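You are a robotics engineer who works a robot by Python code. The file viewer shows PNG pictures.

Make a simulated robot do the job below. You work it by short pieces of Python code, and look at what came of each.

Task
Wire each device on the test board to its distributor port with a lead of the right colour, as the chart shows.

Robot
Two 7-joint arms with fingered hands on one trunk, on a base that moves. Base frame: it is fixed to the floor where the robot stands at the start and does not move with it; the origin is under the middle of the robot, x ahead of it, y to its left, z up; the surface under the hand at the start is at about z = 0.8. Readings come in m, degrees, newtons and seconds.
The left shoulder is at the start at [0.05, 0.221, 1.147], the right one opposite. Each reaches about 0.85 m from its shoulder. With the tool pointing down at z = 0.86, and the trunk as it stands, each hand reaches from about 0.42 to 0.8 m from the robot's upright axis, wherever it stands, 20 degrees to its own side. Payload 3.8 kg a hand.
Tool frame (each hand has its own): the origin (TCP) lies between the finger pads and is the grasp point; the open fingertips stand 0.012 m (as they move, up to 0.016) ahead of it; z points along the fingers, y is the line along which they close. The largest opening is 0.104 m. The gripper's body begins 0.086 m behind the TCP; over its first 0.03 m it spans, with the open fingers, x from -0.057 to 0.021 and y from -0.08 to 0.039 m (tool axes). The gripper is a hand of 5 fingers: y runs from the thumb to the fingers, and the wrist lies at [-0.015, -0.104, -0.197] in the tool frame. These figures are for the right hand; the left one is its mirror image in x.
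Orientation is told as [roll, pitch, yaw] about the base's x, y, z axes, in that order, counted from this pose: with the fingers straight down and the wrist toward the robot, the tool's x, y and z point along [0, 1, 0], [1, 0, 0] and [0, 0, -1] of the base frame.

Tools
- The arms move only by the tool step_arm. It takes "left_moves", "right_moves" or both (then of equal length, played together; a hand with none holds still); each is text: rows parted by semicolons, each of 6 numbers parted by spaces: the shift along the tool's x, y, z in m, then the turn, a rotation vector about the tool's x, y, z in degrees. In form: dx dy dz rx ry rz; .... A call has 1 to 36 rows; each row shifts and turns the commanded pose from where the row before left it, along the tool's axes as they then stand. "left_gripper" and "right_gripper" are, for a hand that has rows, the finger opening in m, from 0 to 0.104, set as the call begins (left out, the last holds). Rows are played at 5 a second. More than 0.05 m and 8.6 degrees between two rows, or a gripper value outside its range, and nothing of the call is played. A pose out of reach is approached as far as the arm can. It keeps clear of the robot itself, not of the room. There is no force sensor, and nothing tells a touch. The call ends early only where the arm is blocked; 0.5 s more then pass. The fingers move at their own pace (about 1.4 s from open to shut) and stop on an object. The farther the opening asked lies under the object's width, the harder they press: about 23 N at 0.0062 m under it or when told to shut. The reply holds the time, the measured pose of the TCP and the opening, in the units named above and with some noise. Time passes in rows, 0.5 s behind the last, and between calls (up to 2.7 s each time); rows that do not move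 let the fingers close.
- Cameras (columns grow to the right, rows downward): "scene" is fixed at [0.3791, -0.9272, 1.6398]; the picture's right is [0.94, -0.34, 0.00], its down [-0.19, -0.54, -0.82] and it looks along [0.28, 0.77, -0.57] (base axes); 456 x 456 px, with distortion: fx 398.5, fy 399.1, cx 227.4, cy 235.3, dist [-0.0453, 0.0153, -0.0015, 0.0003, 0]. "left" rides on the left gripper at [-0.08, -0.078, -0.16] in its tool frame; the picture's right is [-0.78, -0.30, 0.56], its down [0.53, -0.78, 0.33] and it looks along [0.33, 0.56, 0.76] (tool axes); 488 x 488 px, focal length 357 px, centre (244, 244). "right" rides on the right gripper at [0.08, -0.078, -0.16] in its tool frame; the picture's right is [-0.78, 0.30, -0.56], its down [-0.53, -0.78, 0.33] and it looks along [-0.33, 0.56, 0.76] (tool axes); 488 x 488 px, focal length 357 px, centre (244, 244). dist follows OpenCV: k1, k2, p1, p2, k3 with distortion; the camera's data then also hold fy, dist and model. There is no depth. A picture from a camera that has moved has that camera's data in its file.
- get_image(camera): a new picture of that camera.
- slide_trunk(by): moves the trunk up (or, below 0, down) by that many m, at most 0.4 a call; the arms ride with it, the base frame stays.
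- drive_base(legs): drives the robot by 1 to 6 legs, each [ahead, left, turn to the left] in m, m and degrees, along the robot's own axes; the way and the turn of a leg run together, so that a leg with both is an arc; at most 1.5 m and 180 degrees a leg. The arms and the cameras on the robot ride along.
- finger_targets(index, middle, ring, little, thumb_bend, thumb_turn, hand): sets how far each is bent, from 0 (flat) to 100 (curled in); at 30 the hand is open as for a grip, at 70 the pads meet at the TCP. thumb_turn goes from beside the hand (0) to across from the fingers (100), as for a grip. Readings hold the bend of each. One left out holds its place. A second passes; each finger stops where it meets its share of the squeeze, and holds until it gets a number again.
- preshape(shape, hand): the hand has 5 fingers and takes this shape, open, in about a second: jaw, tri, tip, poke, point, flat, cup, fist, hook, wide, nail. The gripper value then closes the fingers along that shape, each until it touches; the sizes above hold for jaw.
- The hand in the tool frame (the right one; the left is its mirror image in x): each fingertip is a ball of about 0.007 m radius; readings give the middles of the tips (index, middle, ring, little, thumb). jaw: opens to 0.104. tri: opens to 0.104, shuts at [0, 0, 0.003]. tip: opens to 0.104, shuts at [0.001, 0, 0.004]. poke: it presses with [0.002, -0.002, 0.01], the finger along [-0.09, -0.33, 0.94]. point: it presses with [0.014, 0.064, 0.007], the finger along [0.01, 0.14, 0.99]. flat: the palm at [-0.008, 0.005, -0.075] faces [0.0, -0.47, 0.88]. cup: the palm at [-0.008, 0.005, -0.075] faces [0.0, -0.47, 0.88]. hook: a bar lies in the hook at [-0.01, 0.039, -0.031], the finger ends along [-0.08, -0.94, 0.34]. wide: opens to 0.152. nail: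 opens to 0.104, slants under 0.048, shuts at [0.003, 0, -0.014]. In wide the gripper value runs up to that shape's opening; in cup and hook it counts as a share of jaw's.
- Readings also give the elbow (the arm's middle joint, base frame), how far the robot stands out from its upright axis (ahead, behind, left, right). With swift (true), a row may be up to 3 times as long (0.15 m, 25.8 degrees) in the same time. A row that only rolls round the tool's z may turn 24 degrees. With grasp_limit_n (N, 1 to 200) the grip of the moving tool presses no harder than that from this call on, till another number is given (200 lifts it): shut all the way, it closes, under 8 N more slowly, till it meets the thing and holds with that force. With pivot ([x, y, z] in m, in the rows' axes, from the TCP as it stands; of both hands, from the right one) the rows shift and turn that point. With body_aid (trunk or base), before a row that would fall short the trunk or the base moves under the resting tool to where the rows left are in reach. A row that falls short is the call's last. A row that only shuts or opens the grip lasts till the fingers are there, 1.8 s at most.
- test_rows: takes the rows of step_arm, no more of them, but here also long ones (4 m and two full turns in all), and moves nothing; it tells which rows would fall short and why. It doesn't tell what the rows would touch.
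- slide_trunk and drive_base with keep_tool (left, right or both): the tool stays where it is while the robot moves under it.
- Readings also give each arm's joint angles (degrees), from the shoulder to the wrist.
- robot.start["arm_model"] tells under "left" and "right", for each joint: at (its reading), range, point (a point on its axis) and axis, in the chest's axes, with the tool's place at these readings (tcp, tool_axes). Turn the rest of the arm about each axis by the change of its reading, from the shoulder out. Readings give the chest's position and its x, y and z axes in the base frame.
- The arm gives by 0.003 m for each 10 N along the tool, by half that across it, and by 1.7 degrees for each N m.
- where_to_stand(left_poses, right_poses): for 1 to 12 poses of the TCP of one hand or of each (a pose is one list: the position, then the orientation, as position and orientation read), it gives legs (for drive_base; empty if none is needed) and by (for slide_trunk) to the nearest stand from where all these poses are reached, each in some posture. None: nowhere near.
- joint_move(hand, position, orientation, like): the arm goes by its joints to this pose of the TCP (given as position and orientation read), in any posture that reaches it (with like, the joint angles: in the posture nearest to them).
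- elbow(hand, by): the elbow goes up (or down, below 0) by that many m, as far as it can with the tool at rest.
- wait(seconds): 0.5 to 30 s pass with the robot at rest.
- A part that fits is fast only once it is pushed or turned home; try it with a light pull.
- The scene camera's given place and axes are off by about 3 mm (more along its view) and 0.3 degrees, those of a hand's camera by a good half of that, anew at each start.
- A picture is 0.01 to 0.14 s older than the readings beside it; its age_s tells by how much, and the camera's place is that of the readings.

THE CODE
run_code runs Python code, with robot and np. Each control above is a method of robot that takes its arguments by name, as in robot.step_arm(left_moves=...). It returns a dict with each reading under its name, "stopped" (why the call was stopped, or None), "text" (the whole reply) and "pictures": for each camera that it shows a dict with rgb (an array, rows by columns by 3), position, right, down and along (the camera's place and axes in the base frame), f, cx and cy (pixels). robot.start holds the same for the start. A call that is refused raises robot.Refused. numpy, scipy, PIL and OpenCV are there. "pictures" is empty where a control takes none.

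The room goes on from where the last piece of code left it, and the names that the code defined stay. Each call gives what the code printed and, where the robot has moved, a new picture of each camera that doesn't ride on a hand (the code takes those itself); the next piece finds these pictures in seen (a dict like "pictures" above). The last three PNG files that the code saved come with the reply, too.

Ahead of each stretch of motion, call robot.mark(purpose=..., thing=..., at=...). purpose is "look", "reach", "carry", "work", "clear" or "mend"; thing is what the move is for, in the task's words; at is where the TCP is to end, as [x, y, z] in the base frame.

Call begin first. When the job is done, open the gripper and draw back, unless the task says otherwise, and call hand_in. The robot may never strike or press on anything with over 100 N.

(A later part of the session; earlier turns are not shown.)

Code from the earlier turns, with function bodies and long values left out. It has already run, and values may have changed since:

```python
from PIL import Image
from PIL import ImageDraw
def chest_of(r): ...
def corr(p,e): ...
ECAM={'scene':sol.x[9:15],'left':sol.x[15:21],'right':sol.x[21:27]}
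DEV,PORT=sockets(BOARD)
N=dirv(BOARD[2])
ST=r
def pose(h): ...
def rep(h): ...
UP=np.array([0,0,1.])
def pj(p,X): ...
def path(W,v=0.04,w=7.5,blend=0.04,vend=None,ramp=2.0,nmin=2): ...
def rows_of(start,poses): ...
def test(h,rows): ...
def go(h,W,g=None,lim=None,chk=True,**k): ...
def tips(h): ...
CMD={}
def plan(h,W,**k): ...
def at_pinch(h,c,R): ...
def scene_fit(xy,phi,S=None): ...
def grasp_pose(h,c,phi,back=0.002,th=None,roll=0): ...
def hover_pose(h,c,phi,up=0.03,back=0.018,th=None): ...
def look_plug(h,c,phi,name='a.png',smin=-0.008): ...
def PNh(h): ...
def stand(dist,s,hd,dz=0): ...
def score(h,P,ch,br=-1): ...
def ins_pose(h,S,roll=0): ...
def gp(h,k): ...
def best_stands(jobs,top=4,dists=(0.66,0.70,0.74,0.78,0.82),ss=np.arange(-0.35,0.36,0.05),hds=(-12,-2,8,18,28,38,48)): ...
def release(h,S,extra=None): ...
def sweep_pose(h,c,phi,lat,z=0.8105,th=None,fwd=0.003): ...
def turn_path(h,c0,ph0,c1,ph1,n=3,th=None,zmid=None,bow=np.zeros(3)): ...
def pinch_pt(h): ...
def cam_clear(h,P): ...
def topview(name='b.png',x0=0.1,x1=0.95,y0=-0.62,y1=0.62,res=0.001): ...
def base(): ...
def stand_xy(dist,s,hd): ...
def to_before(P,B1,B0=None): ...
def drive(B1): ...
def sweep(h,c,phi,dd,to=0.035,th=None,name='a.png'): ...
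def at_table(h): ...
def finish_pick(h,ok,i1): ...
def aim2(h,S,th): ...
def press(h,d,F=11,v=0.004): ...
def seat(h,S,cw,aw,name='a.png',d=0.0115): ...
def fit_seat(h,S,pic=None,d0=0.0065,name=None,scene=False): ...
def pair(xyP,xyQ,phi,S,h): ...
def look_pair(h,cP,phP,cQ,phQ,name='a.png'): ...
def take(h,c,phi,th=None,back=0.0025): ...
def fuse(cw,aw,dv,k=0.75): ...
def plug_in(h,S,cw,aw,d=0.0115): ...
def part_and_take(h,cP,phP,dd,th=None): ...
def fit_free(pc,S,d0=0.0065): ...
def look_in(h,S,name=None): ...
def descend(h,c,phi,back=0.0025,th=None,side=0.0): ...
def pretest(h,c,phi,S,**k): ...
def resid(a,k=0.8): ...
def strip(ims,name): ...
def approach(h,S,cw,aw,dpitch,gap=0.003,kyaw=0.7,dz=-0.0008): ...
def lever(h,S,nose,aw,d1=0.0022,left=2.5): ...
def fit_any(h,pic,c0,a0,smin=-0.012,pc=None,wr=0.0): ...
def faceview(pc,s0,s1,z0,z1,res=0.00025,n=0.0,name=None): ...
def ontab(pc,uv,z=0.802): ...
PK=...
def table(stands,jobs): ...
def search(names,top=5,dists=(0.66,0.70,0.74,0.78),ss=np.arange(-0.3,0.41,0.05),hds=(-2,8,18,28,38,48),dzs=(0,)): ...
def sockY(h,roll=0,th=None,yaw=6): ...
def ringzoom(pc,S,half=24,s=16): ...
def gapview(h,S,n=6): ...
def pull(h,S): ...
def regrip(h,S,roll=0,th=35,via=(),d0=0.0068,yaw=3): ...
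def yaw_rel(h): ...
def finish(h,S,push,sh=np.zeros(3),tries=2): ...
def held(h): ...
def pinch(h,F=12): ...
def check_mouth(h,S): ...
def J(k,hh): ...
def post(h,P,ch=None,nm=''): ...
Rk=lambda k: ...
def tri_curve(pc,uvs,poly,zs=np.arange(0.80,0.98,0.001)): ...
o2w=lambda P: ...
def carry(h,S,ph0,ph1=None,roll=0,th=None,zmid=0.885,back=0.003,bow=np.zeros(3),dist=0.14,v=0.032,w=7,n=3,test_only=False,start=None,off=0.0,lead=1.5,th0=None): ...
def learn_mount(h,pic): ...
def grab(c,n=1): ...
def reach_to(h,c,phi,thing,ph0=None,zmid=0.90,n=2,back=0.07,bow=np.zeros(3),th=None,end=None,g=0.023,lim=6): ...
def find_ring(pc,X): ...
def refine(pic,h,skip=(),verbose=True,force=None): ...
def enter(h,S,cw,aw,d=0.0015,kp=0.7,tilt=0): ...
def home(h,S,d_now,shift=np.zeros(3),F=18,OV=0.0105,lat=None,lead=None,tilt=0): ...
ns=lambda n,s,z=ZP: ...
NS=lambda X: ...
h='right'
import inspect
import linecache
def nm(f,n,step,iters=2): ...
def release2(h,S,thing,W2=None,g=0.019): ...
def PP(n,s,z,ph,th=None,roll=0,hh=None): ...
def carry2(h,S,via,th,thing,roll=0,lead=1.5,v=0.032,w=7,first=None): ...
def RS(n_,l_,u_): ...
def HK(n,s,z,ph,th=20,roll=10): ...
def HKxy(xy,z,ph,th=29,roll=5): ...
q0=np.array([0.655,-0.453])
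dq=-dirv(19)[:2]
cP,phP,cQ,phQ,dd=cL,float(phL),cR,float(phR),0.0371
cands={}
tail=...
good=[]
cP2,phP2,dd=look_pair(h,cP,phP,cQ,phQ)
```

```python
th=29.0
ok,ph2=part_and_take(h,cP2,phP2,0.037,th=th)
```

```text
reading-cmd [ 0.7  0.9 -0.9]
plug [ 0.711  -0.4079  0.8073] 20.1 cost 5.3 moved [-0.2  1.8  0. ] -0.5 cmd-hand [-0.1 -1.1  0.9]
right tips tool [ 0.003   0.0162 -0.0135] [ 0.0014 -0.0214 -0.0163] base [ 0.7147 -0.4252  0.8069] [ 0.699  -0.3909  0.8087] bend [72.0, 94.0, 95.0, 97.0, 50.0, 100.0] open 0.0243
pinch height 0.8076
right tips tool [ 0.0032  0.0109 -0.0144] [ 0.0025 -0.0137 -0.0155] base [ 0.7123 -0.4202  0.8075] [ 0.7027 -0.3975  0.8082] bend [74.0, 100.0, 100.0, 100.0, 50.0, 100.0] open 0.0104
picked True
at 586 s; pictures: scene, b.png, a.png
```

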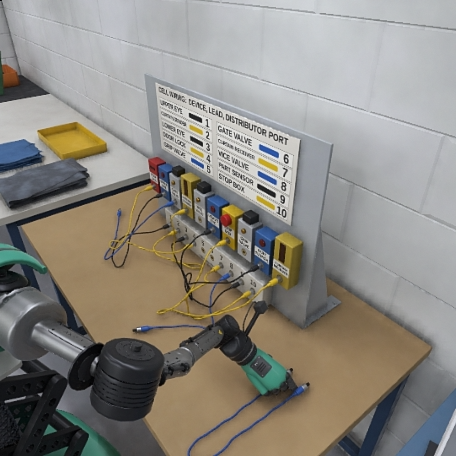

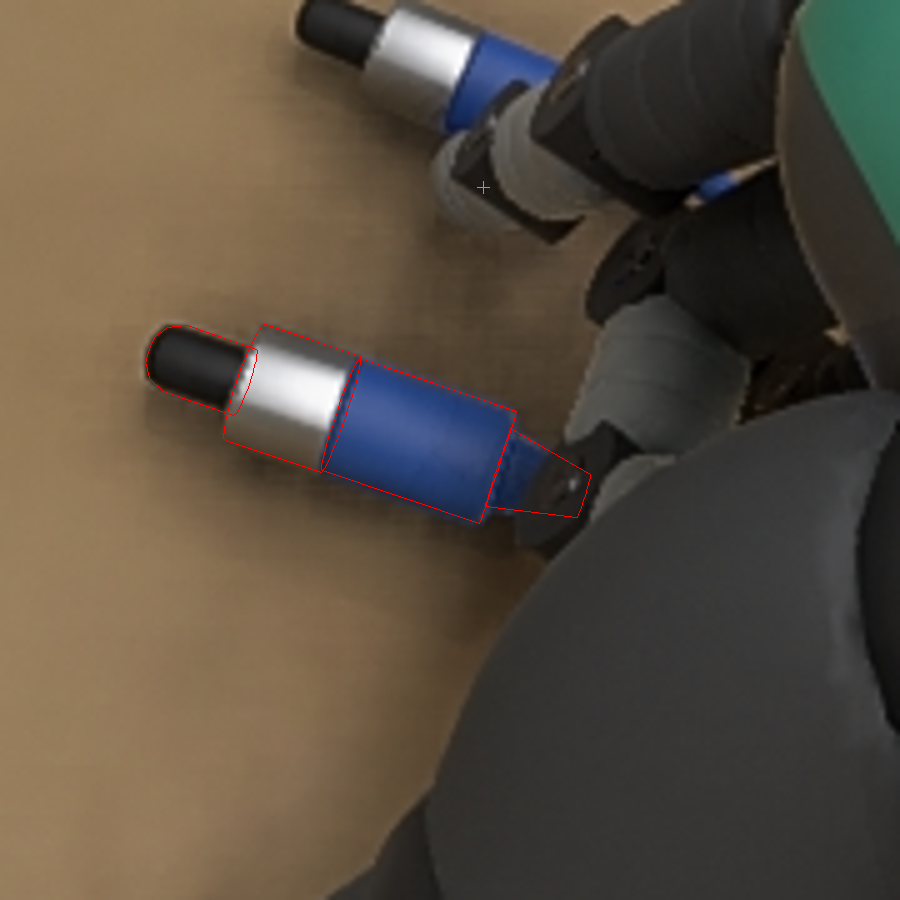

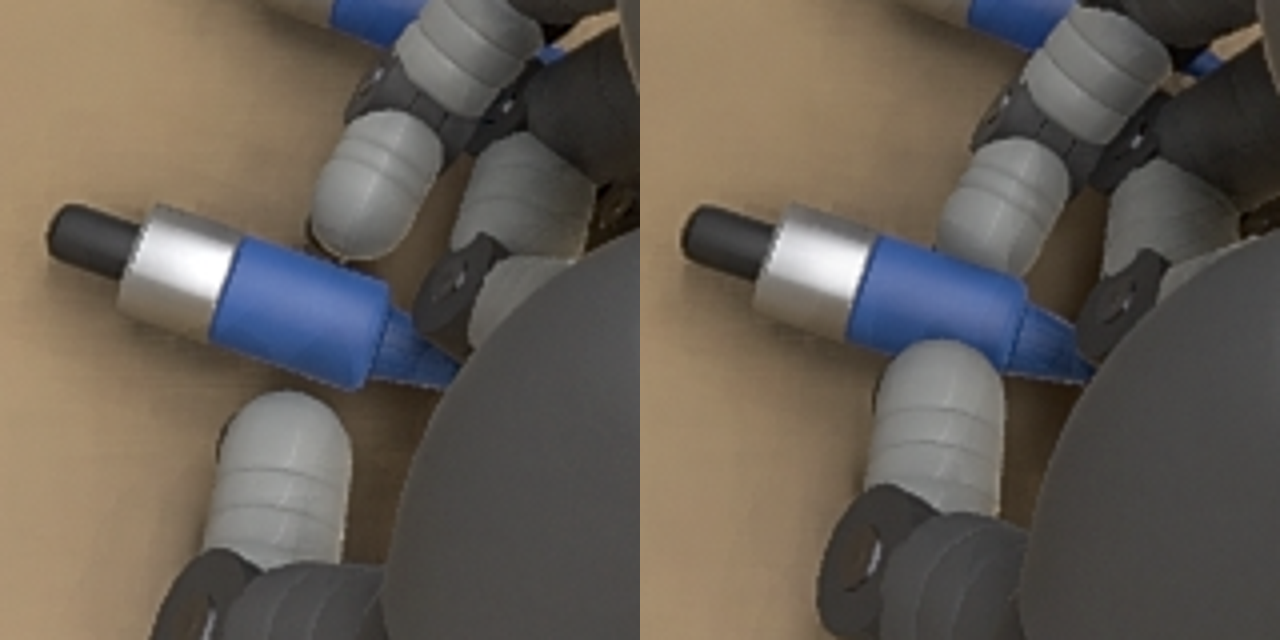

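```python
S=DEV[7]
via=[PP(-0.118,0.455,0.91,21,th),PP(-0.122,0.39,0.985,21,th),PP(-0.122,0.26,0.993,20,th),PP(-0.108,0.186,0.981,18,th)]
print(carry2(h,S,via,th,'blue lead to grip valve'))
cw,aw,pic,dv=aim2(h,S,th)
Image.fromarray(pic['rgb']).resize((976,976)).save('b.png')
```

```text
test right 17 every row is in reach
err [-0.6  1.6  0.5] 0.32
right p [0.6868, -0.111, 0.9513] o [28.8, -0.1, -72.9] open 0.0084 q [92.4, 52.7, -86.4, 94.0, 44.7, -109.7, 154.3] elbow [0.4591, -0.36, 1.1265] t 590.1
right tips tool [ 0.0037  0.0105 -0.0141] [ 0.0032 -0.014  -0.0145] base [ 0.6865 -0.1221  0.9655] [ 0.6787 -0.0988  0.9655] bend [74.0, 100.0, 100.0, 100.0, 50.0, 100.0] open 0.0084
True
sockets [7] cam fix [-0.1 -0.1 -0.  -0.1  0.1 -0. ] res [[-0.0, -0.0]]
in hand: along,lat,up,pitch,yaw [ 3.7   1.04 -1.71 -2.38 -1.58] cost 8.01 nose tool [ 0.036  -0.0009  0.0041]
target seen True nose rel (n,left,up) [-8.8  1.   0.1] axis left,up [0.4 2.2] hand-cmd [0.3 1.6 0.5]
scene: blob off px [0.3  0.13] -> along ray mm 0.78 J 0.33
at 590 s; pictures: scene, c.png, b.png
```

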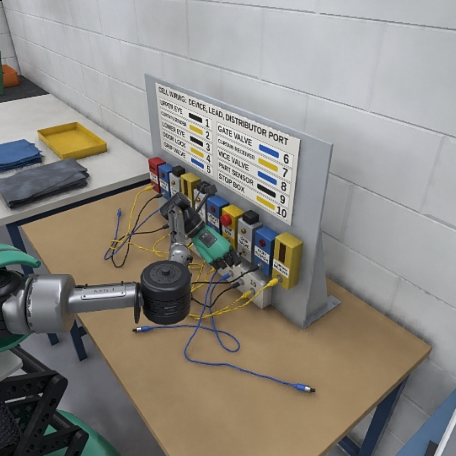

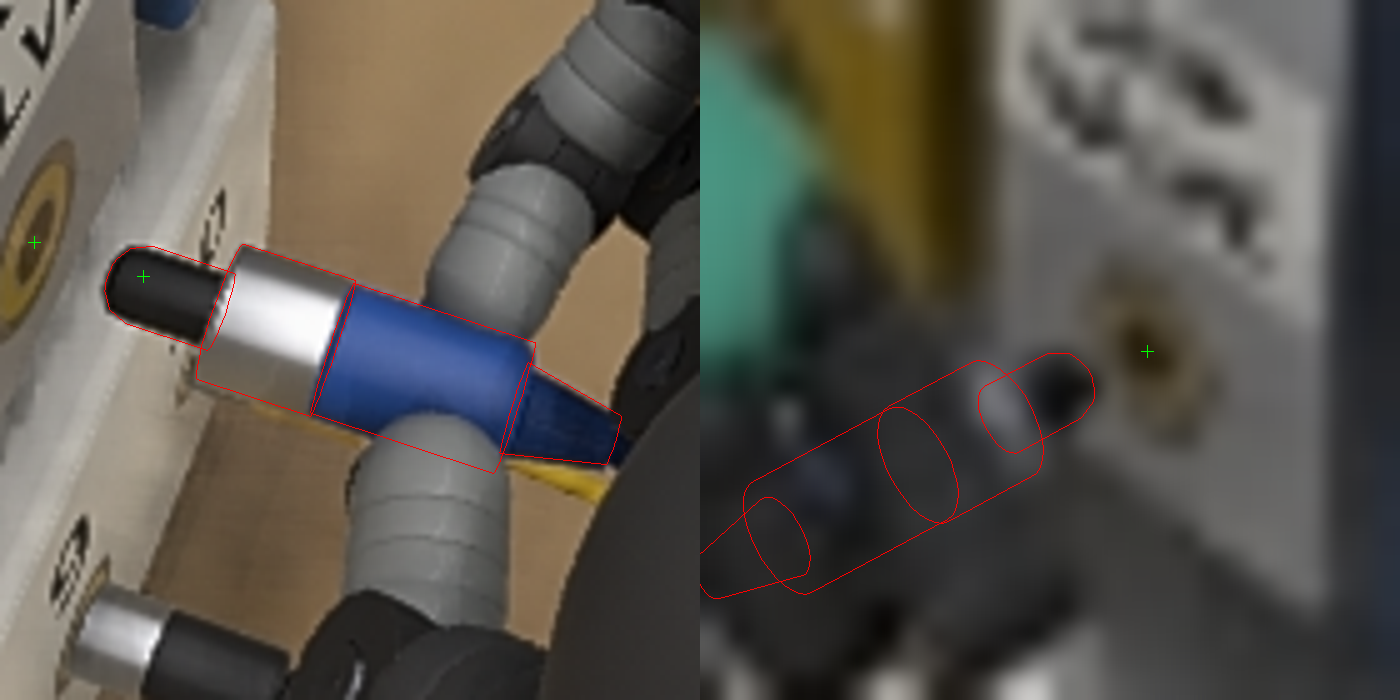

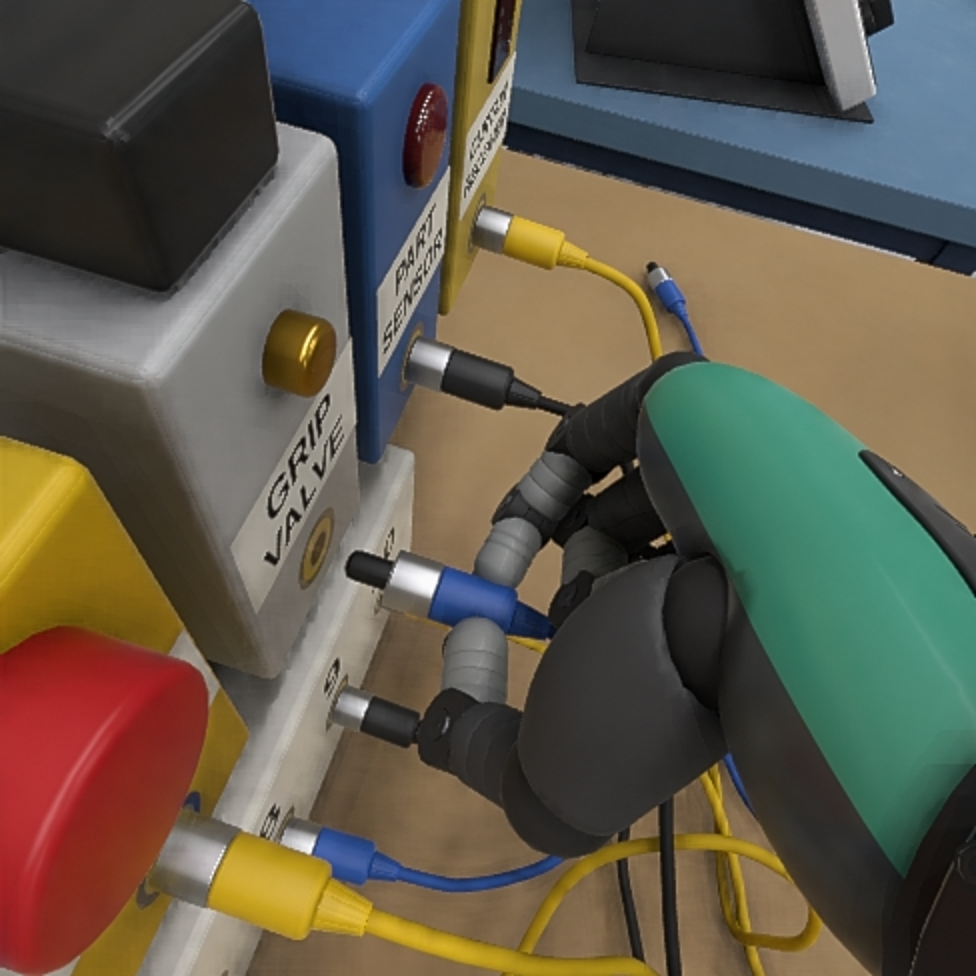

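```python
cw2,aw2=fuse(cw,aw,dv)
a2,dd=enter(h,S,cw2,aw2,d=0.002,kp=0.5);print(dd)
```

```text
pitch share 0.5 lead 1.6 axis after [0.  0.8] camera at seat [-0.0099  0.1096  1.1381] at mouth [-0.0209  0.1096  1.1381]
no sockets seen lag -0.2 tipmid [-35.5  -0.1   1. ] open 0.0084 no sockets seen depth 2.7 yaw,pitch [3.8 7.4] lat -0.6 cost 10.6 tipmid-centre [-4.5  2.6  5. ] nsock 0
no sockets seen cmd pinch [-36.3  -0.7   0.9]
0.002678607008705823
at 591 s; pictures: scene, a.png
```

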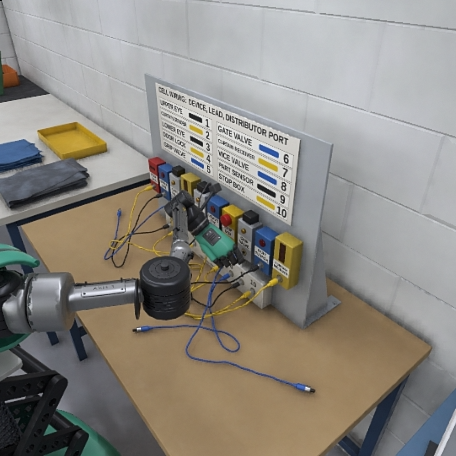

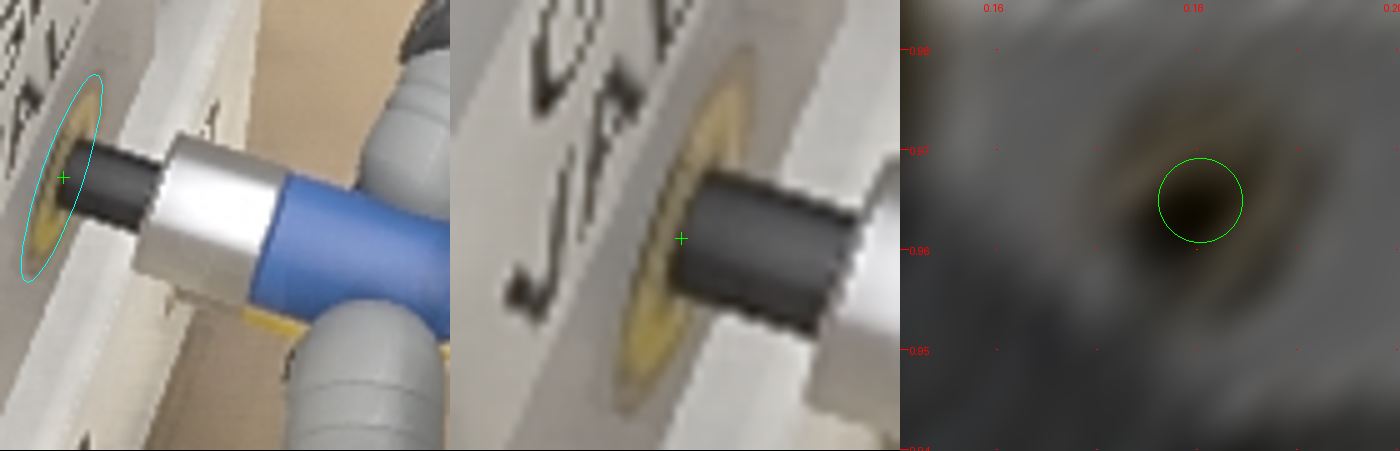

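```python
ok=home(h,S,0.0024,UP*0.0005,OV=0.0108)
Sx=topview('b.png',0.28,0.9,-0.62,0.15,0.0007)
```

```text
thumb lead 1.6 -> 2.5 lateral step 3.0 up 0.5
camera at seat [-0.0034  0.1092  1.1372]
no sockets seen lag 6.2 tipmid [-23.2   1.4   2.2] open 0.0083 no sockets seen depth 12.3 yaw,pitch [0.7 2.9] lat -0.5 cost 9.1 tipmid-centre [-1.5  2.2  3.3] nsock 0
   cmd pinch [-16.7   2.3   1.4] index ahead 2.4
no sockets seen lag -3.2 tipmid [-25.1   1.7   1.6] open 0.0092 no sockets seen depth 11.9 yaw,pitch [-0.9  3.2] lat -0.4 cost 9.2 tipmid-centre [-3.   1.7  2.8] nsock 0
HOME camera [-0.0092  0.1076  1.1376]
at 595 s; pictures: scene, a.png, b.png
```

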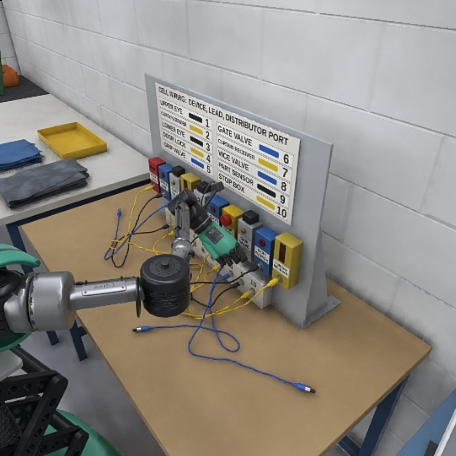

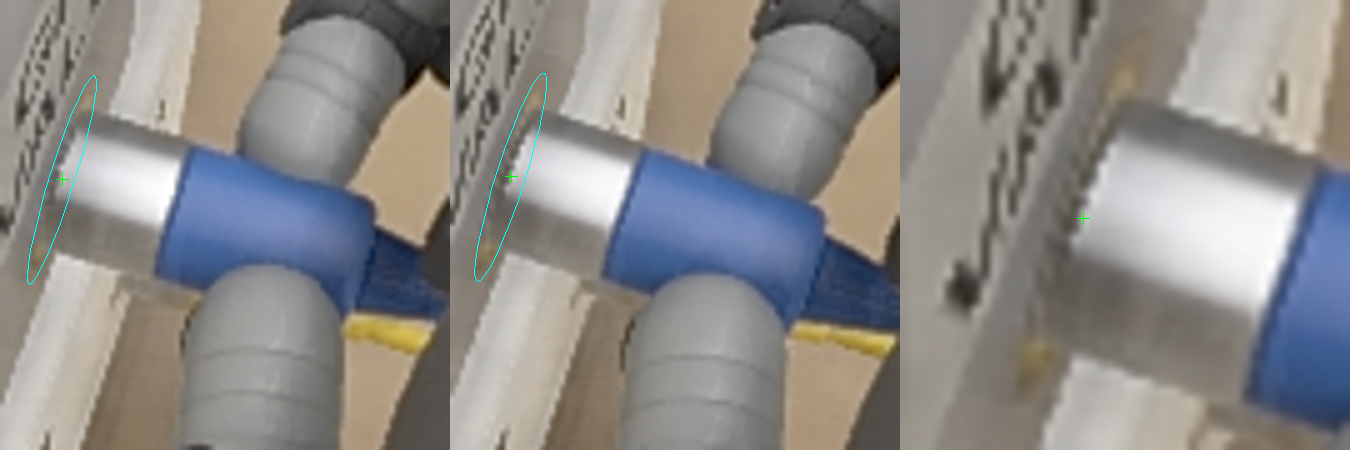

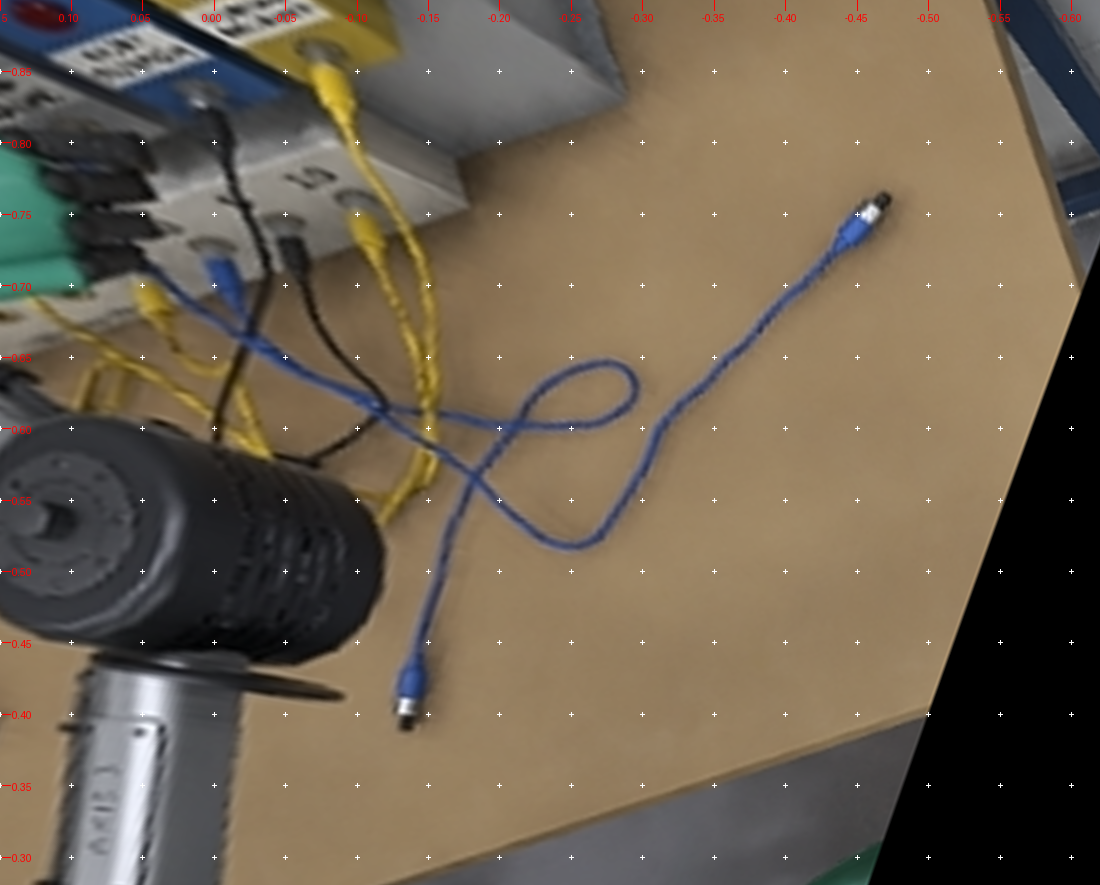

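```python
cB,phB,v_=scene_fit(np.array([0.737,-0.448]),-45,Sx);phB=float(phB);print(cB,phB,v_,NS(cB))
WR=np.array([-0.015,-0.104,-0.197])
for th_ in (29,15):
  for ph_ in (phB,-30,-15,0):
    P_=grasp_pose(h,cB,ph_,th=th_);w_=P_[0]+P_[1]@WR
    print(th_,round(ph_),'score',round(score(h,P_,chest_of(ST))),'wrist',np.round(NS(w_),3),round(w_[2],3),'cam',cam_clear(h,P_))
post(h,grasp_pose(h,cB,phB));post(h,grasp_pose(h,cB,-15))
print([ (j['range']) for j in robot.start['arm_model']['right']['joints']] if 'joints' in robot.start['arm_model']['right'] else robot.start['arm_model']['right'].keys())
```

```text
[ 0.7388 -0.4482  0.8073] -43.399003172821075 5.043065075095843 [-0.1    0.516]
29 -43 score 11 wrist [-0.059  0.374] 0.958 cam [-0.0102  0.4689  0.9855]
29 -30 score 15 wrist [-0.093  0.368] 0.958 cam [-0.0235  0.4494  0.9855]
29 -15 score 23 wrist [-0.132  0.371] 0.958 cam [-0.0433  0.432   0.9855]
29 0 score 29 wrist [-0.168  0.385] 0.958 cam [-0.066   0.4387  0.9976]
15 -43 score 5 wrist [-0.041  0.408] 0.979 cam [0.0102 0.5069 0.9795]
15 -30 score 18 wrist [-0.067  0.398] 0.979 cam [0.0051 0.4817 0.9795]
15 -15 score 25 wrist [-0.099  0.393] 0.979 cam [-0.0073  0.4557  0.9795]
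15 0 score 32 wrist [-0.131  0.397] 0.979 cam [-0.0225  0.4531  0.9896]
 right 480
   br -1 psi -120 [  94   14  126   48 -163  -63  148] elbow [ 0.45 -0.22  1.1 ] mg 1
   br -1 psi -78 [  76    9   91   48 -119  -73  135] elbow [ 0.43 -0.21  1.04] mg 32
   br -1 psi -36 [ 59  14  56  48 -80 -89 132] elbow [ 0.41 -0.25  0.98] mg 26
   br -1 psi 6 [  47   28   22   48  -40 -103  140] elbow [ 0.4  -0.32  0.96] mg 12
   br -1 psi 48 [  46   45  -15   48    3 -108  156] elbow [ 0.41 -0.38  0.99] mg 7
   br -1 psi 90 [  65   59  -69   48   46 -101  170] elbow [ 0.44 -0.4   1.06] mg 2
   br 1 psi -144 [101  22 145  48 -10  63 -22] elbow [ 0.46 -0.25  1.13] mg 2
   br 1 psi -93 [ 83  10 103  48  46  69 -42] elbow [ 0.43 -0.21  1.06] mg 33
   br 1 psi -42 [ 61  12  61  48  95  87 -48] elbow [ 0.41 -0.24  0.99] mg 28
   br 1 psi 9 [ 46  29  20  48 143 103 -39] elbow [ 0.4  -0.32  0.96] mg 12
   br 1 psi 93 [  67   59  -74   48 -131  100   -9] elbow [ 0.44 -0.4   1.06] mg 15
 right 480
   br -1 psi -150 [114  18 146  76 142 -30 160] elbow [ 0.45 -0.23  1.19] mg 1
   br -1 psi -84 [  79   -4   98   76 -110  -42   97] elbow [ 0.39 -0.15  1.04] mg 19
   br -1 psi -33 [ 47   3  58  76 -68 -71  98] elbow [ 0.35 -0.22  0.93] mg 26
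   br -1 psi 18 [ 25  28  24  76 -28 -93 118] elbow [ 0.34 -0.37  0.91] mg 22
   br -1 psi 69 [ 21  60 -13  76  17 -96 147] elbow [ 0.37 -0.47  1.  ] mg 19
   br -1 psi 120 [ 105   73 -132   76   58  -78  170] elbow [ 0.42 -0.46  1.14] mg 2
   br 1 psi -150 [114  18 146  76 -38  30 -20] elbow [ 0.45 -0.23  1.19] mg 1
   br 1 psi -90 [ 83  -4 103  76  64  39 -81] elbow [ 0.4  -0.15  1.06] mg 19
   br 1 psi -30 [ 45   4  56  76 114  73 -81] elbow [ 0.35 -0.23  0.92] mg 27
   br 1 psi 30 [ 22  35  16  76 162  96 -56] elbow [ 0.34 -0.4   0.92] mg 2
   br 1 psi 126 [ 113   70 -145   76 -118   75   -8] elbow [ 0.43 -0.45  1.15] mg 2
dict_keys(['at', 'range', 'point', 'axis', 'slides', 'tcp', 'tool_axes'])
at 595 s; pictures: none, as the robot has not moved
```

```python
Sx=grab('scene',8);Sc=corr(Sx,ECAM['scene'])
p,R=pose(h);w_=p+R@WR;print(w_,NS(w_))
u=pj(Sc,w_)[0];d_=np.linalg.norm(w_-Sc['position']);r40=0.04/d_*398
img=Image.fromarray(Sx['avg'].astype(np.uint8) if 'avg' in Sx else Sx['rgb']).crop((int(u[0])-50,int(u[1])-50,int(u[0])+70,int(u[1])+110)).resize((840,1120),Image.BICUBIC)
dr=ImageDraw.Draw(img);cx_,cy_=(u[0]-int(u[0])+50.5)*7,(u[1]-int(u[1])+50.5)*7
dr.ellipse([cx_-r40*7,cy_-r40*7,cx_+r40*7,cy_+r40*7],outline=(255,0,0));img.save('a.png')
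for th_ in (17,20,23):
  for ph_ in (phB,phB+8):
    P_=grasp_pose(h,cB,ph_,th=th_);w_=P_[0]+P_[1]@WR
    print(th_,round(ph_),'score',round(score(h,P_,chest_of(ST))),'wrist',np.round(NS(w_),3),round(w_[2],3),'cam',cam_clear(h,P_))
print(robot.start['arm_model']['right'])
```

```text
[ 0.576  -0.0342  1.1177] [-0.124  0.072]
17 -43 score 7 wrist [-0.043  0.403] 0.976 cam [0.0073 0.5015 0.981 ]
17 -35 score 16 wrist [-0.06   0.396] 0.976 cam [0.0043 0.4868 0.981 ]
20 -43 score 10 wrist [-0.048  0.396] 0.972 cam [0.003  0.4935 0.9829]
20 -35 score 14 wrist [-0.065  0.389] 0.972 cam [-0.0011  0.4794  0.9829]
23 -43 score 11 wrist [-0.052  0.388] 0.968 cam [-0.0014  0.4853  0.9842]
23 -35 score 12 wrist [-0.07   0.382] 0.968 cam [-0.0066  0.4719  0.9842]
{'at': [128.01, 38.35, -58.85, 79.79, -101.12, 115.09, -142.58], 'range': [[-66.0, 170.0], [-23.0, 147.0], [-147.0, 147.0], [2.0, 144.0], [-164.0, 164.0], [-115.0, 115.0], [-172.0, 172.0]], 'point': [[0.0397, -0.1521, 0.0002], [0.0397, -0.2211, 0.0002], [0.0938, -0.2755, 0.0425], [0.223, -0.3824, 0.163], [0.2623, -0.3463, 0.2581], [0.3086, -0.2235, 0.4384], [0.3475, -0.2235, 0.3996]], 'axis': [[0.0, -1.0, 0.0], [0.616, 0.0, -0.7878], [0.6178, -0.6205, 0.483], [-0.78, -0.4057, 0.4764], [0.2076, 0.5505, 0.8086], [-0.4288, 0.7942, -0.4306], [0.7083, -0.0003, -0.7059]], 'slides': [False, False, False, False, False, False, False], 'tcp': [0.4398, -0.2086, 0.2579], 'tool_axes': [[0.0002, 1.0, -0.0003], [0.99, -0.0002, 0.1408], [0.1408, -0.0003, -0.99]]}
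at 595 s; pictures: a.png
```

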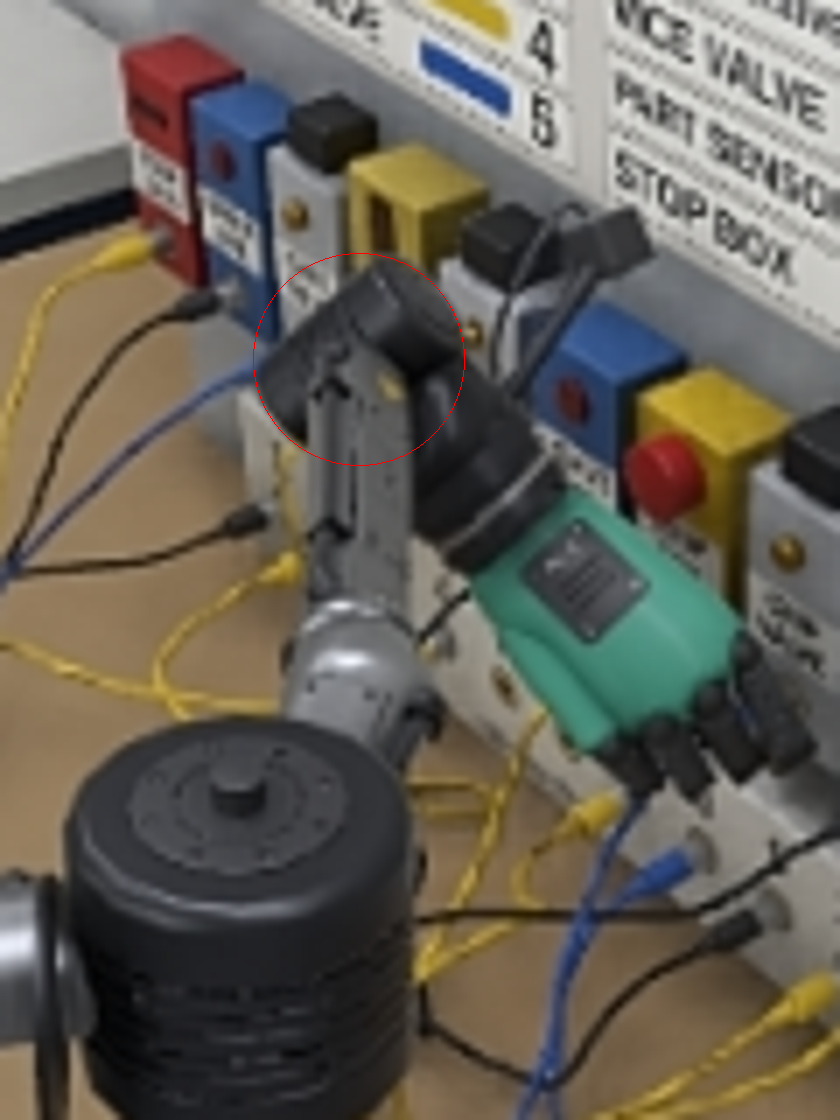

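```python
PK['B2f']=(np.array([0.423,-0.137]),172)
search(['P5 r','P6 r','D5 r','B1b r','B2f r'],ss=np.arange(-0.4,0.01,0.05),dists=(0.70,0.73,0.76),hds=(13,18,23,28,33),top=8)
thB=23.0;phH=phB+2
p,R=CMD[h];st_=(p-N*0.03+UP*0.034,R)
WB=[PP(-0.115,0.21,1.015,16,27),PP(-0.16,0.36,0.99,8,26),PP(-0.15,0.49,0.91,-14,24),hover_pose(h,cB,phH,back=0.008,th=thB)]
rows_=rows_of(CMD[h],path([CMD[h],st_]+WB+[grasp_pose(h,cB,phH,back=0.003,th=thB)],v=0.04,w=8,blend=0.04));print(test(h,rows_))
for w in path([st_]+WB,v=0.04,w=8,blend=0.04): 
    w_=w[0]+w[1]@WR;print(np.round(NS(w[0]),3),round(w[0][2],3),'wrist',np.round(NS(w_),3),round(w_[2],3),cam_clear(h,w))
```

```text
['P5 r', 'P6 r', 'D5 r', 'B1b r', 'B2f r']
   22 0.7 -0.35 28 0 [26, 32, 23, 37, 22]
   22 0.73 -0.3 28 0 [26, 33, 22, 23, 27]
   22 0.76 -0.3 33 0 [28, 33, 24, 22, 22]
   22 0.7 -0.35 33 0 [25, 30, 22, 41, 24]
   21 0.73 -0.3 33 0 [24, 32, 21, 29, 28]
   20 0.7 -0.3 23 0 [24, 31, 21, 20, 30]
   20 0.7 -0.35 23 0 [27, 35, 24, 31, 20]
   19 0.7 -0.3 28 0 [23, 28, 19, 28, 30]
test right 18 every row is in reach
True
[-0.063  0.185] 0.988 wrist [-0.164  0.077] 1.155 [-0.0496  0.113   1.1747]
[-0.087  0.198] 0.995 wrist [-0.187  0.09 ] 1.162 [-0.0722  0.1263  1.1808]
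[-0.113  0.225] 0.997 wrist [-0.209  0.116] 1.166 [-0.0947  0.1537  1.1833]
[-0.126  0.259] 0.993 wrist [-0.218  0.147] 1.162 [-0.1047  0.1762  1.197 ]
[-0.136  0.294] 0.987 wrist [-0.224  0.179] 1.157 [-0.1117  0.2118  1.1912]
[-0.147  0.329] 0.981 wrist [-0.23   0.211] 1.151 [-0.1186  0.2475  1.1852]
[-0.153  0.362] 0.971 wrist [-0.23  0.24] 1.142 [-0.1202  0.2824  1.1756]
[-0.154  0.391] 0.957 wrist [-0.222  0.265] 1.129 [-0.1148  0.3144  1.1615]
[-0.153  0.418] 0.941 wrist [-0.209  0.287] 1.113 [-0.106   0.3445  1.1454]
[-0.151  0.444] 0.925 wrist [-0.196  0.31 ] 1.098 [-0.0974  0.3564  1.1176]
[-0.149  0.469] 0.909 wrist [-0.182  0.332] 1.082 [-0.0871  0.3868  1.1012]
[-0.143  0.487] 0.891 wrist [-0.162  0.348] 1.065 [-0.0726  0.4112  1.0836]
[-0.135  0.497] 0.874 wrist [-0.138  0.357] 1.048 [-0.0557  0.4299  1.0659]
[-0.125  0.502] 0.857 wrist [-0.112  0.364] 1.031 [-0.0383  0.4449  1.0487]
[-0.114  0.506] 0.84 wrist [-0.086  0.371] 1.015 [-0.0218  0.4596  1.0315]
[-0.107  0.509] 0.827 wrist [-0.066  0.377] 1.002 [-0.0102  0.4711  1.0185]
[-0.104  0.51 ] 0.822 wrist [-0.06   0.379] 0.998 [-0.0065  0.475   1.0142]
at 595 s; pictures: scene
```

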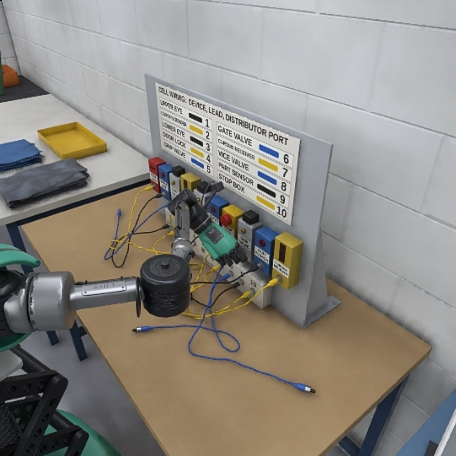

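```python
release2(h,S,'')
robot.mark(purpose='reach',thing='free plug of the blue lead',at=grasp_pose(h,cB,phH)[0].tolist())
go(h,WB,g=0.023,lim=6,v=0.04,w=8,blend=0.04,ramp=3)
c2,ph2,pic=look_plug(h,cB,phB)
Sx=grab('scene',8)
Image.fromarray(Sx['avg'].astype(np.uint8) if 'avg' in Sx else Sx['rgb']).crop((150,230,350,430)).resize((1000,1000),Image.BICUBIC).save('b.png')
```

```text
test right 18 every row is in reach
err [0.6 1.8 0.4] 0.2
right p [0.7336, -0.4423, 0.8229] o [23.0, 0.0, -131.2] open 0.0227 q [90.8, 63.2, -107.4, 53.5, 70.5, -98.0, 169.0] elbow [0.4464, -0.4143, 1.1088] t 601.2
Traceback (most recent call last):
  File "code233", line 4, in <module>
    c2,ph2,pic=look_plug(h,cB,phB)
               ~~~~~~~~~^^^^^^^^^^
  File "code39", line 14, in look_plug
    pic=grab(h,2);pc=corr(pic,ECAM[h]);c2,ph2,v=fit_table([pc],c[:2],phi,smin=smin)
                                                ~~~~~~~~~^^^^^^^^^^^^^^^^^^^^^^^^^^
  File "code13", line 56, in fit_table
    cs=[make_cost(pc,c,dirv(phi),smin) for pc in pcs]
        ~~~~~~~~~^^^^^^^^^^^^^^^^^^^^^
  File "code13", line 28, in make_cost
    F=feat(img(pc)[box[1]:box[3],box[0]:box[2]])[m];ys,xs=np.nonzero(m);xs=(xs-xs.mean())/30;ys=(ys-ys.mean())/30
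           ~~~^^^^
TypeError: 'Image' object is not callable
at 601 s; pictures: scene
```

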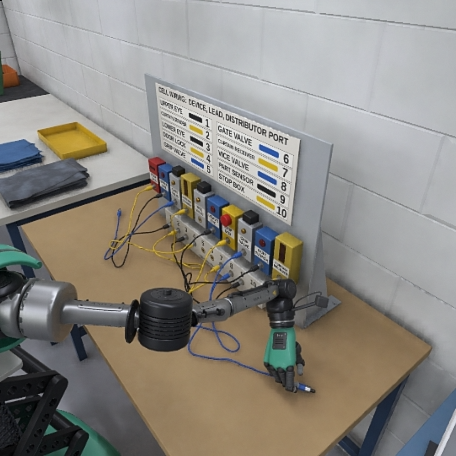

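```python
import ast
lost={}
for k_ in sorted([k for k in linecache.cache if str(k).startswith('code')],key=lambda k:int(str(k)[4:])):
    src_=''.join(linecache.getlines(k_))
    try: tr_=ast.parse(src_)
    except Exception: continue
    for nd_ in tr_.body:
        if isinstance(nd_,ast.FunctionDef) and not callable(globals().get(nd_.name)): lost[nd_.name]=ast.get_source_segment(src_,nd_)
        if isinstance(nd_,ast.Assign) and isinstance(nd_.value,ast.Lambda) and isinstance(nd_.targets[0],ast.Name) and not callable(globals().get(nd_.targets[0].id)): lost[nd_.targets[0].id]=ast.get_source_segment(src_,nd_)
print(lost)
if 'img' in lost: exec(lost['img'],globals())
else:
    def img(pc): return pc['avg'] if 'avg' in pc else pc['rgb']
c2,ph2,pic=look_plug(h,cB,phB)
Sx=grab('scene',8)
Image.fromarray(Sx['avg'].astype(np.uint8) if 'avg' in Sx else Sx['rgb']).crop((150,230,350,430)).resize((1000,1000),Image.BICUBIC).save('b.png')
```

```text
{'img': "def img(p): return p['avg'] if 'avg' in p else p['rgb'].astype(np.float32)", 'P_': 'def P_(n,s,z,ph):\n    c=ns(n,s);c[2]=z;return at_pinch(h,c,grip_R(h,dirv(ph),th=th))'}
plug [ 0.7394 -0.4486  0.8073] -43.2 cost 5.8 moved [ 0.6 -0.4  0. ] 0.2 cmd-hand [-1.2 -1.7 -0.1]
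at 601 s; pictures: a.png, b.png
```

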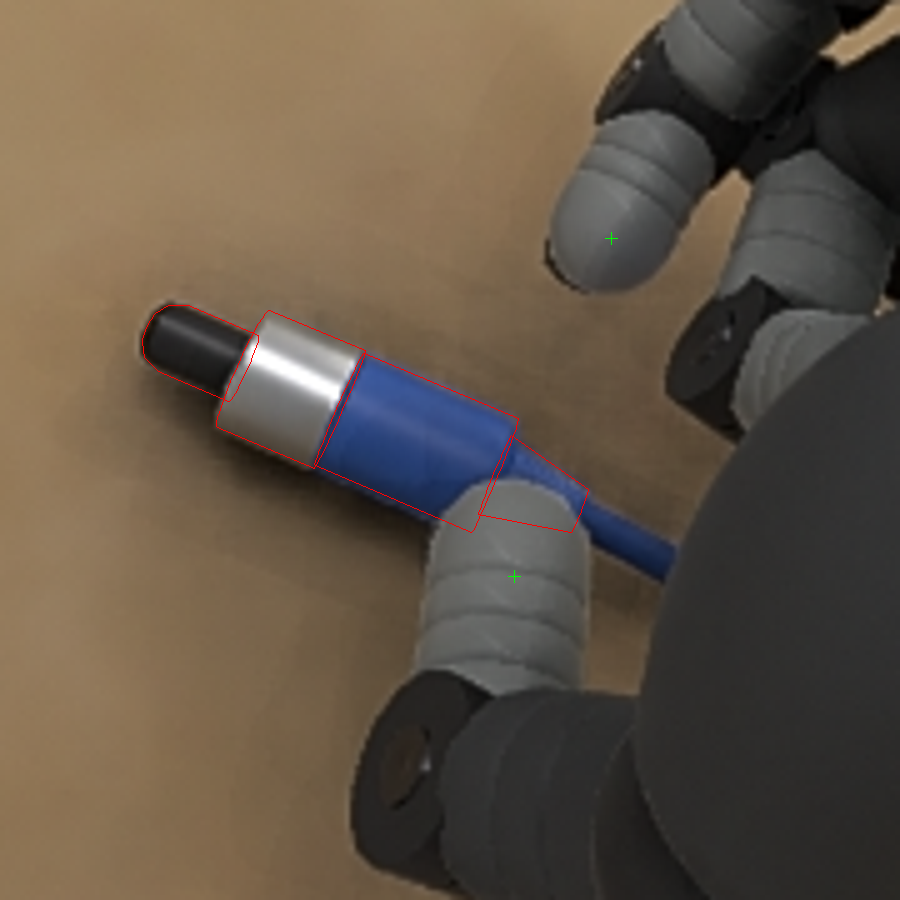

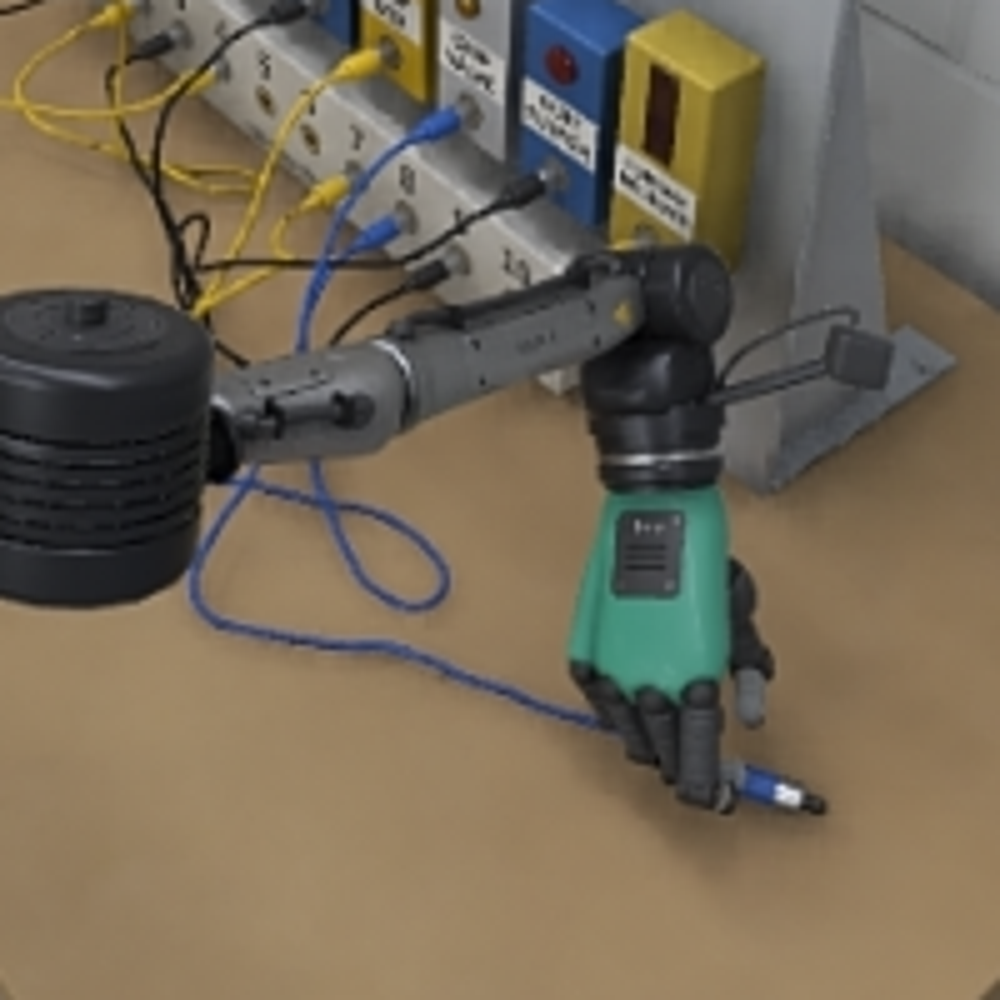

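```python
P1=grasp_pose(h,c2,ph2+1.2,back=0.003,th=thB);print(NS(P1[0]+P1[1]@WR))
assert test(h,plan(h,[(P1[0]+UP*0.016,P1[1]),P1],v=0.014,blend=0.01,ramp=1.5))
ok=finish_pick(h,*descend(h,c2,ph2+1.2,back=0.003,th=thB));rep(h)
```

```text
[-0.057  0.388]
test right 4 every row is in reach
right tips tool [ 0.0022  0.0196 -0.0126] [ 0.0027 -0.0194 -0.0143] base [ 0.7231 -0.4613  0.8066] [ 0.7489 -0.4321  0.8083] bend [72.0, 93.0, 95.0, 96.0, 50.0, 100.0] open 0.023
pinch height 0.8088
right tips tool [ 0.004   0.0123 -0.0132] [ 0.0024 -0.0145 -0.015 ] base [ 0.7289 -0.4567  0.8077] [ 0.7451 -0.4352  0.8087] bend [74.0, 93.0, 95.0, 96.0, 50.0, 100.0] open 0.0123
picked True
right p [0.7382, -0.4485, 0.794] o [23.0, 0.0, -131.7] open 0.0123 q [85.8, 59.3, -106.7, 45.9, 71.9, -93.9, 167.5] elbow [0.449, -0.3956, 1.0972] t 603.1
at 603 s; pictures: scene, a.png
```

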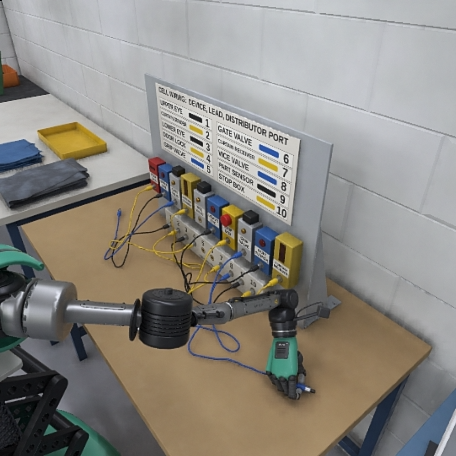

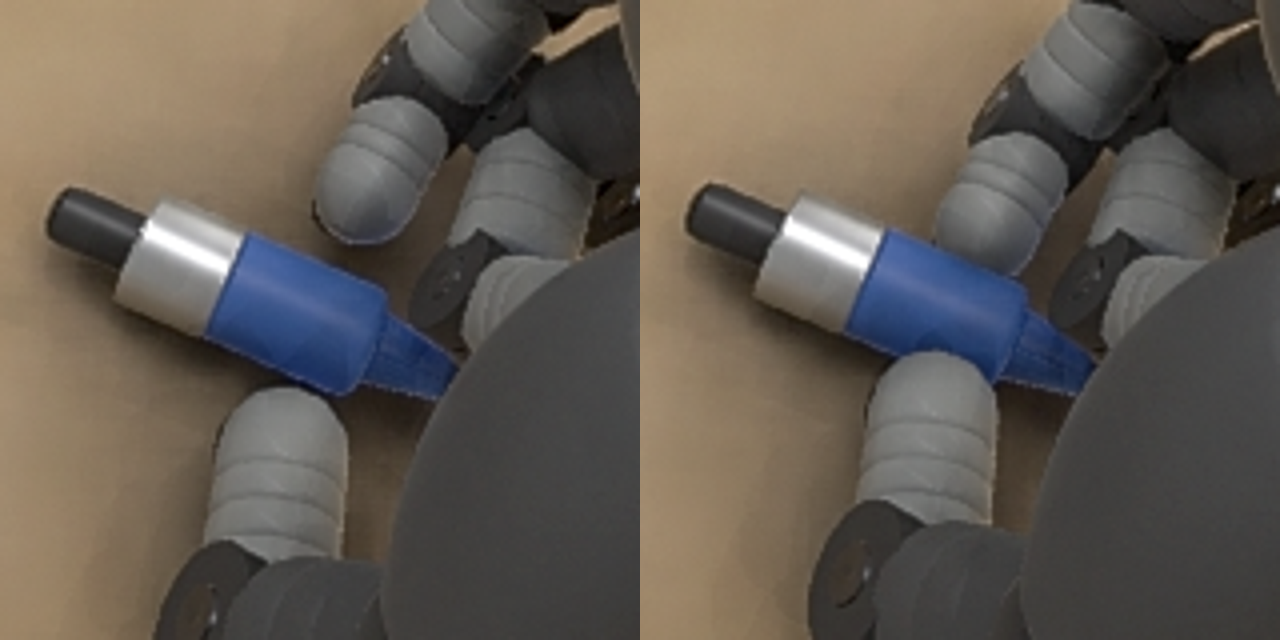

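```python
S=PORT[4];th=thB
p,R=CMD[h]
robot.mark(purpose='carry',thing='blue lead to port 5',at=(S-N*0.03).tolist())
W=[(p+UP*0.035,R),PP(-0.135,0.49,0.90,-20,th),PP(-0.15,0.39,0.975,10,th),PP(-0.138,0.215,0.995,32,th)]
go(h,W,v=0.034,w=7,blend=0.04,ramp=2.5);tips(h);print(held(h))
BL=stand_xy(0.72,-0.30,28);print(base(),BL,NS(np.r_[base()[:2],0]))
if held(h):
    drive(BL);rep(h);tips(h);print(NS(pinch_pt(h)),pinch_pt(h)[2],held(h))
pic=grab(h,2);Image.fromarray(pic['rgb']).resize((976,976)).save('b.png')
Sx=grab('scene',8)
Image.fromarray(img(Sx).astype(np.uint8)).crop((90,180,290,380)).resize((1000,1000),Image.BICUBIC).save('a.png')
```

```text
test right 19 every row is in reach
err [-0.3  0.8 -0.2] 0.22
right p [0.6105, -0.1729, 0.9803] o [22.8, 0.0, -57.9] open 0.0078 q [108.0, 73.0, -98.5, 121.4, 53.4, -106.8, 145.5] elbow [0.4222, -0.4584, 1.1573] t 607.4
right tips tool [ 0.0041  0.0107 -0.0129] [ 0.0035 -0.0145 -0.0158] base [ 0.6152 -0.1826  0.9938] [ 0.6003 -0.1622  0.9962] bend [74.0, 100.0, 100.0, 100.0, 50.0, 100.0] open 0.0078
True
[-0.0067 -0.168  37.7   ] [-0.1068  0.1308 28.    ] [-0.719  0.015]
base [-0.1041  0.1297 27.9   ] wanted [-0.1068  0.1308 28.    ] t 609.9
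right p [0.5031, 0.0206, 0.9797] o [22.9, -0.2, -67.6] open 0.0079 q [107.9, 73.1, -98.5, 121.4, 53.3, -106.6, 145.5] elbow [0.27, -0.2297, 1.1577] t 609.9
right tips tool [ 0.0041  0.0107 -0.0129] [ 0.0046 -0.0139 -0.0147] base [0.506  0.0103 0.9932] [0.4964 0.0329 0.995 ] bend [74.0, 100.0, 100.0, 100.0, 50.0, 100.0] open 0.0079
[-0.179 -0.001] 0.9941531804420406 True
at 610 s; pictures: scene, b.png, a.png
```

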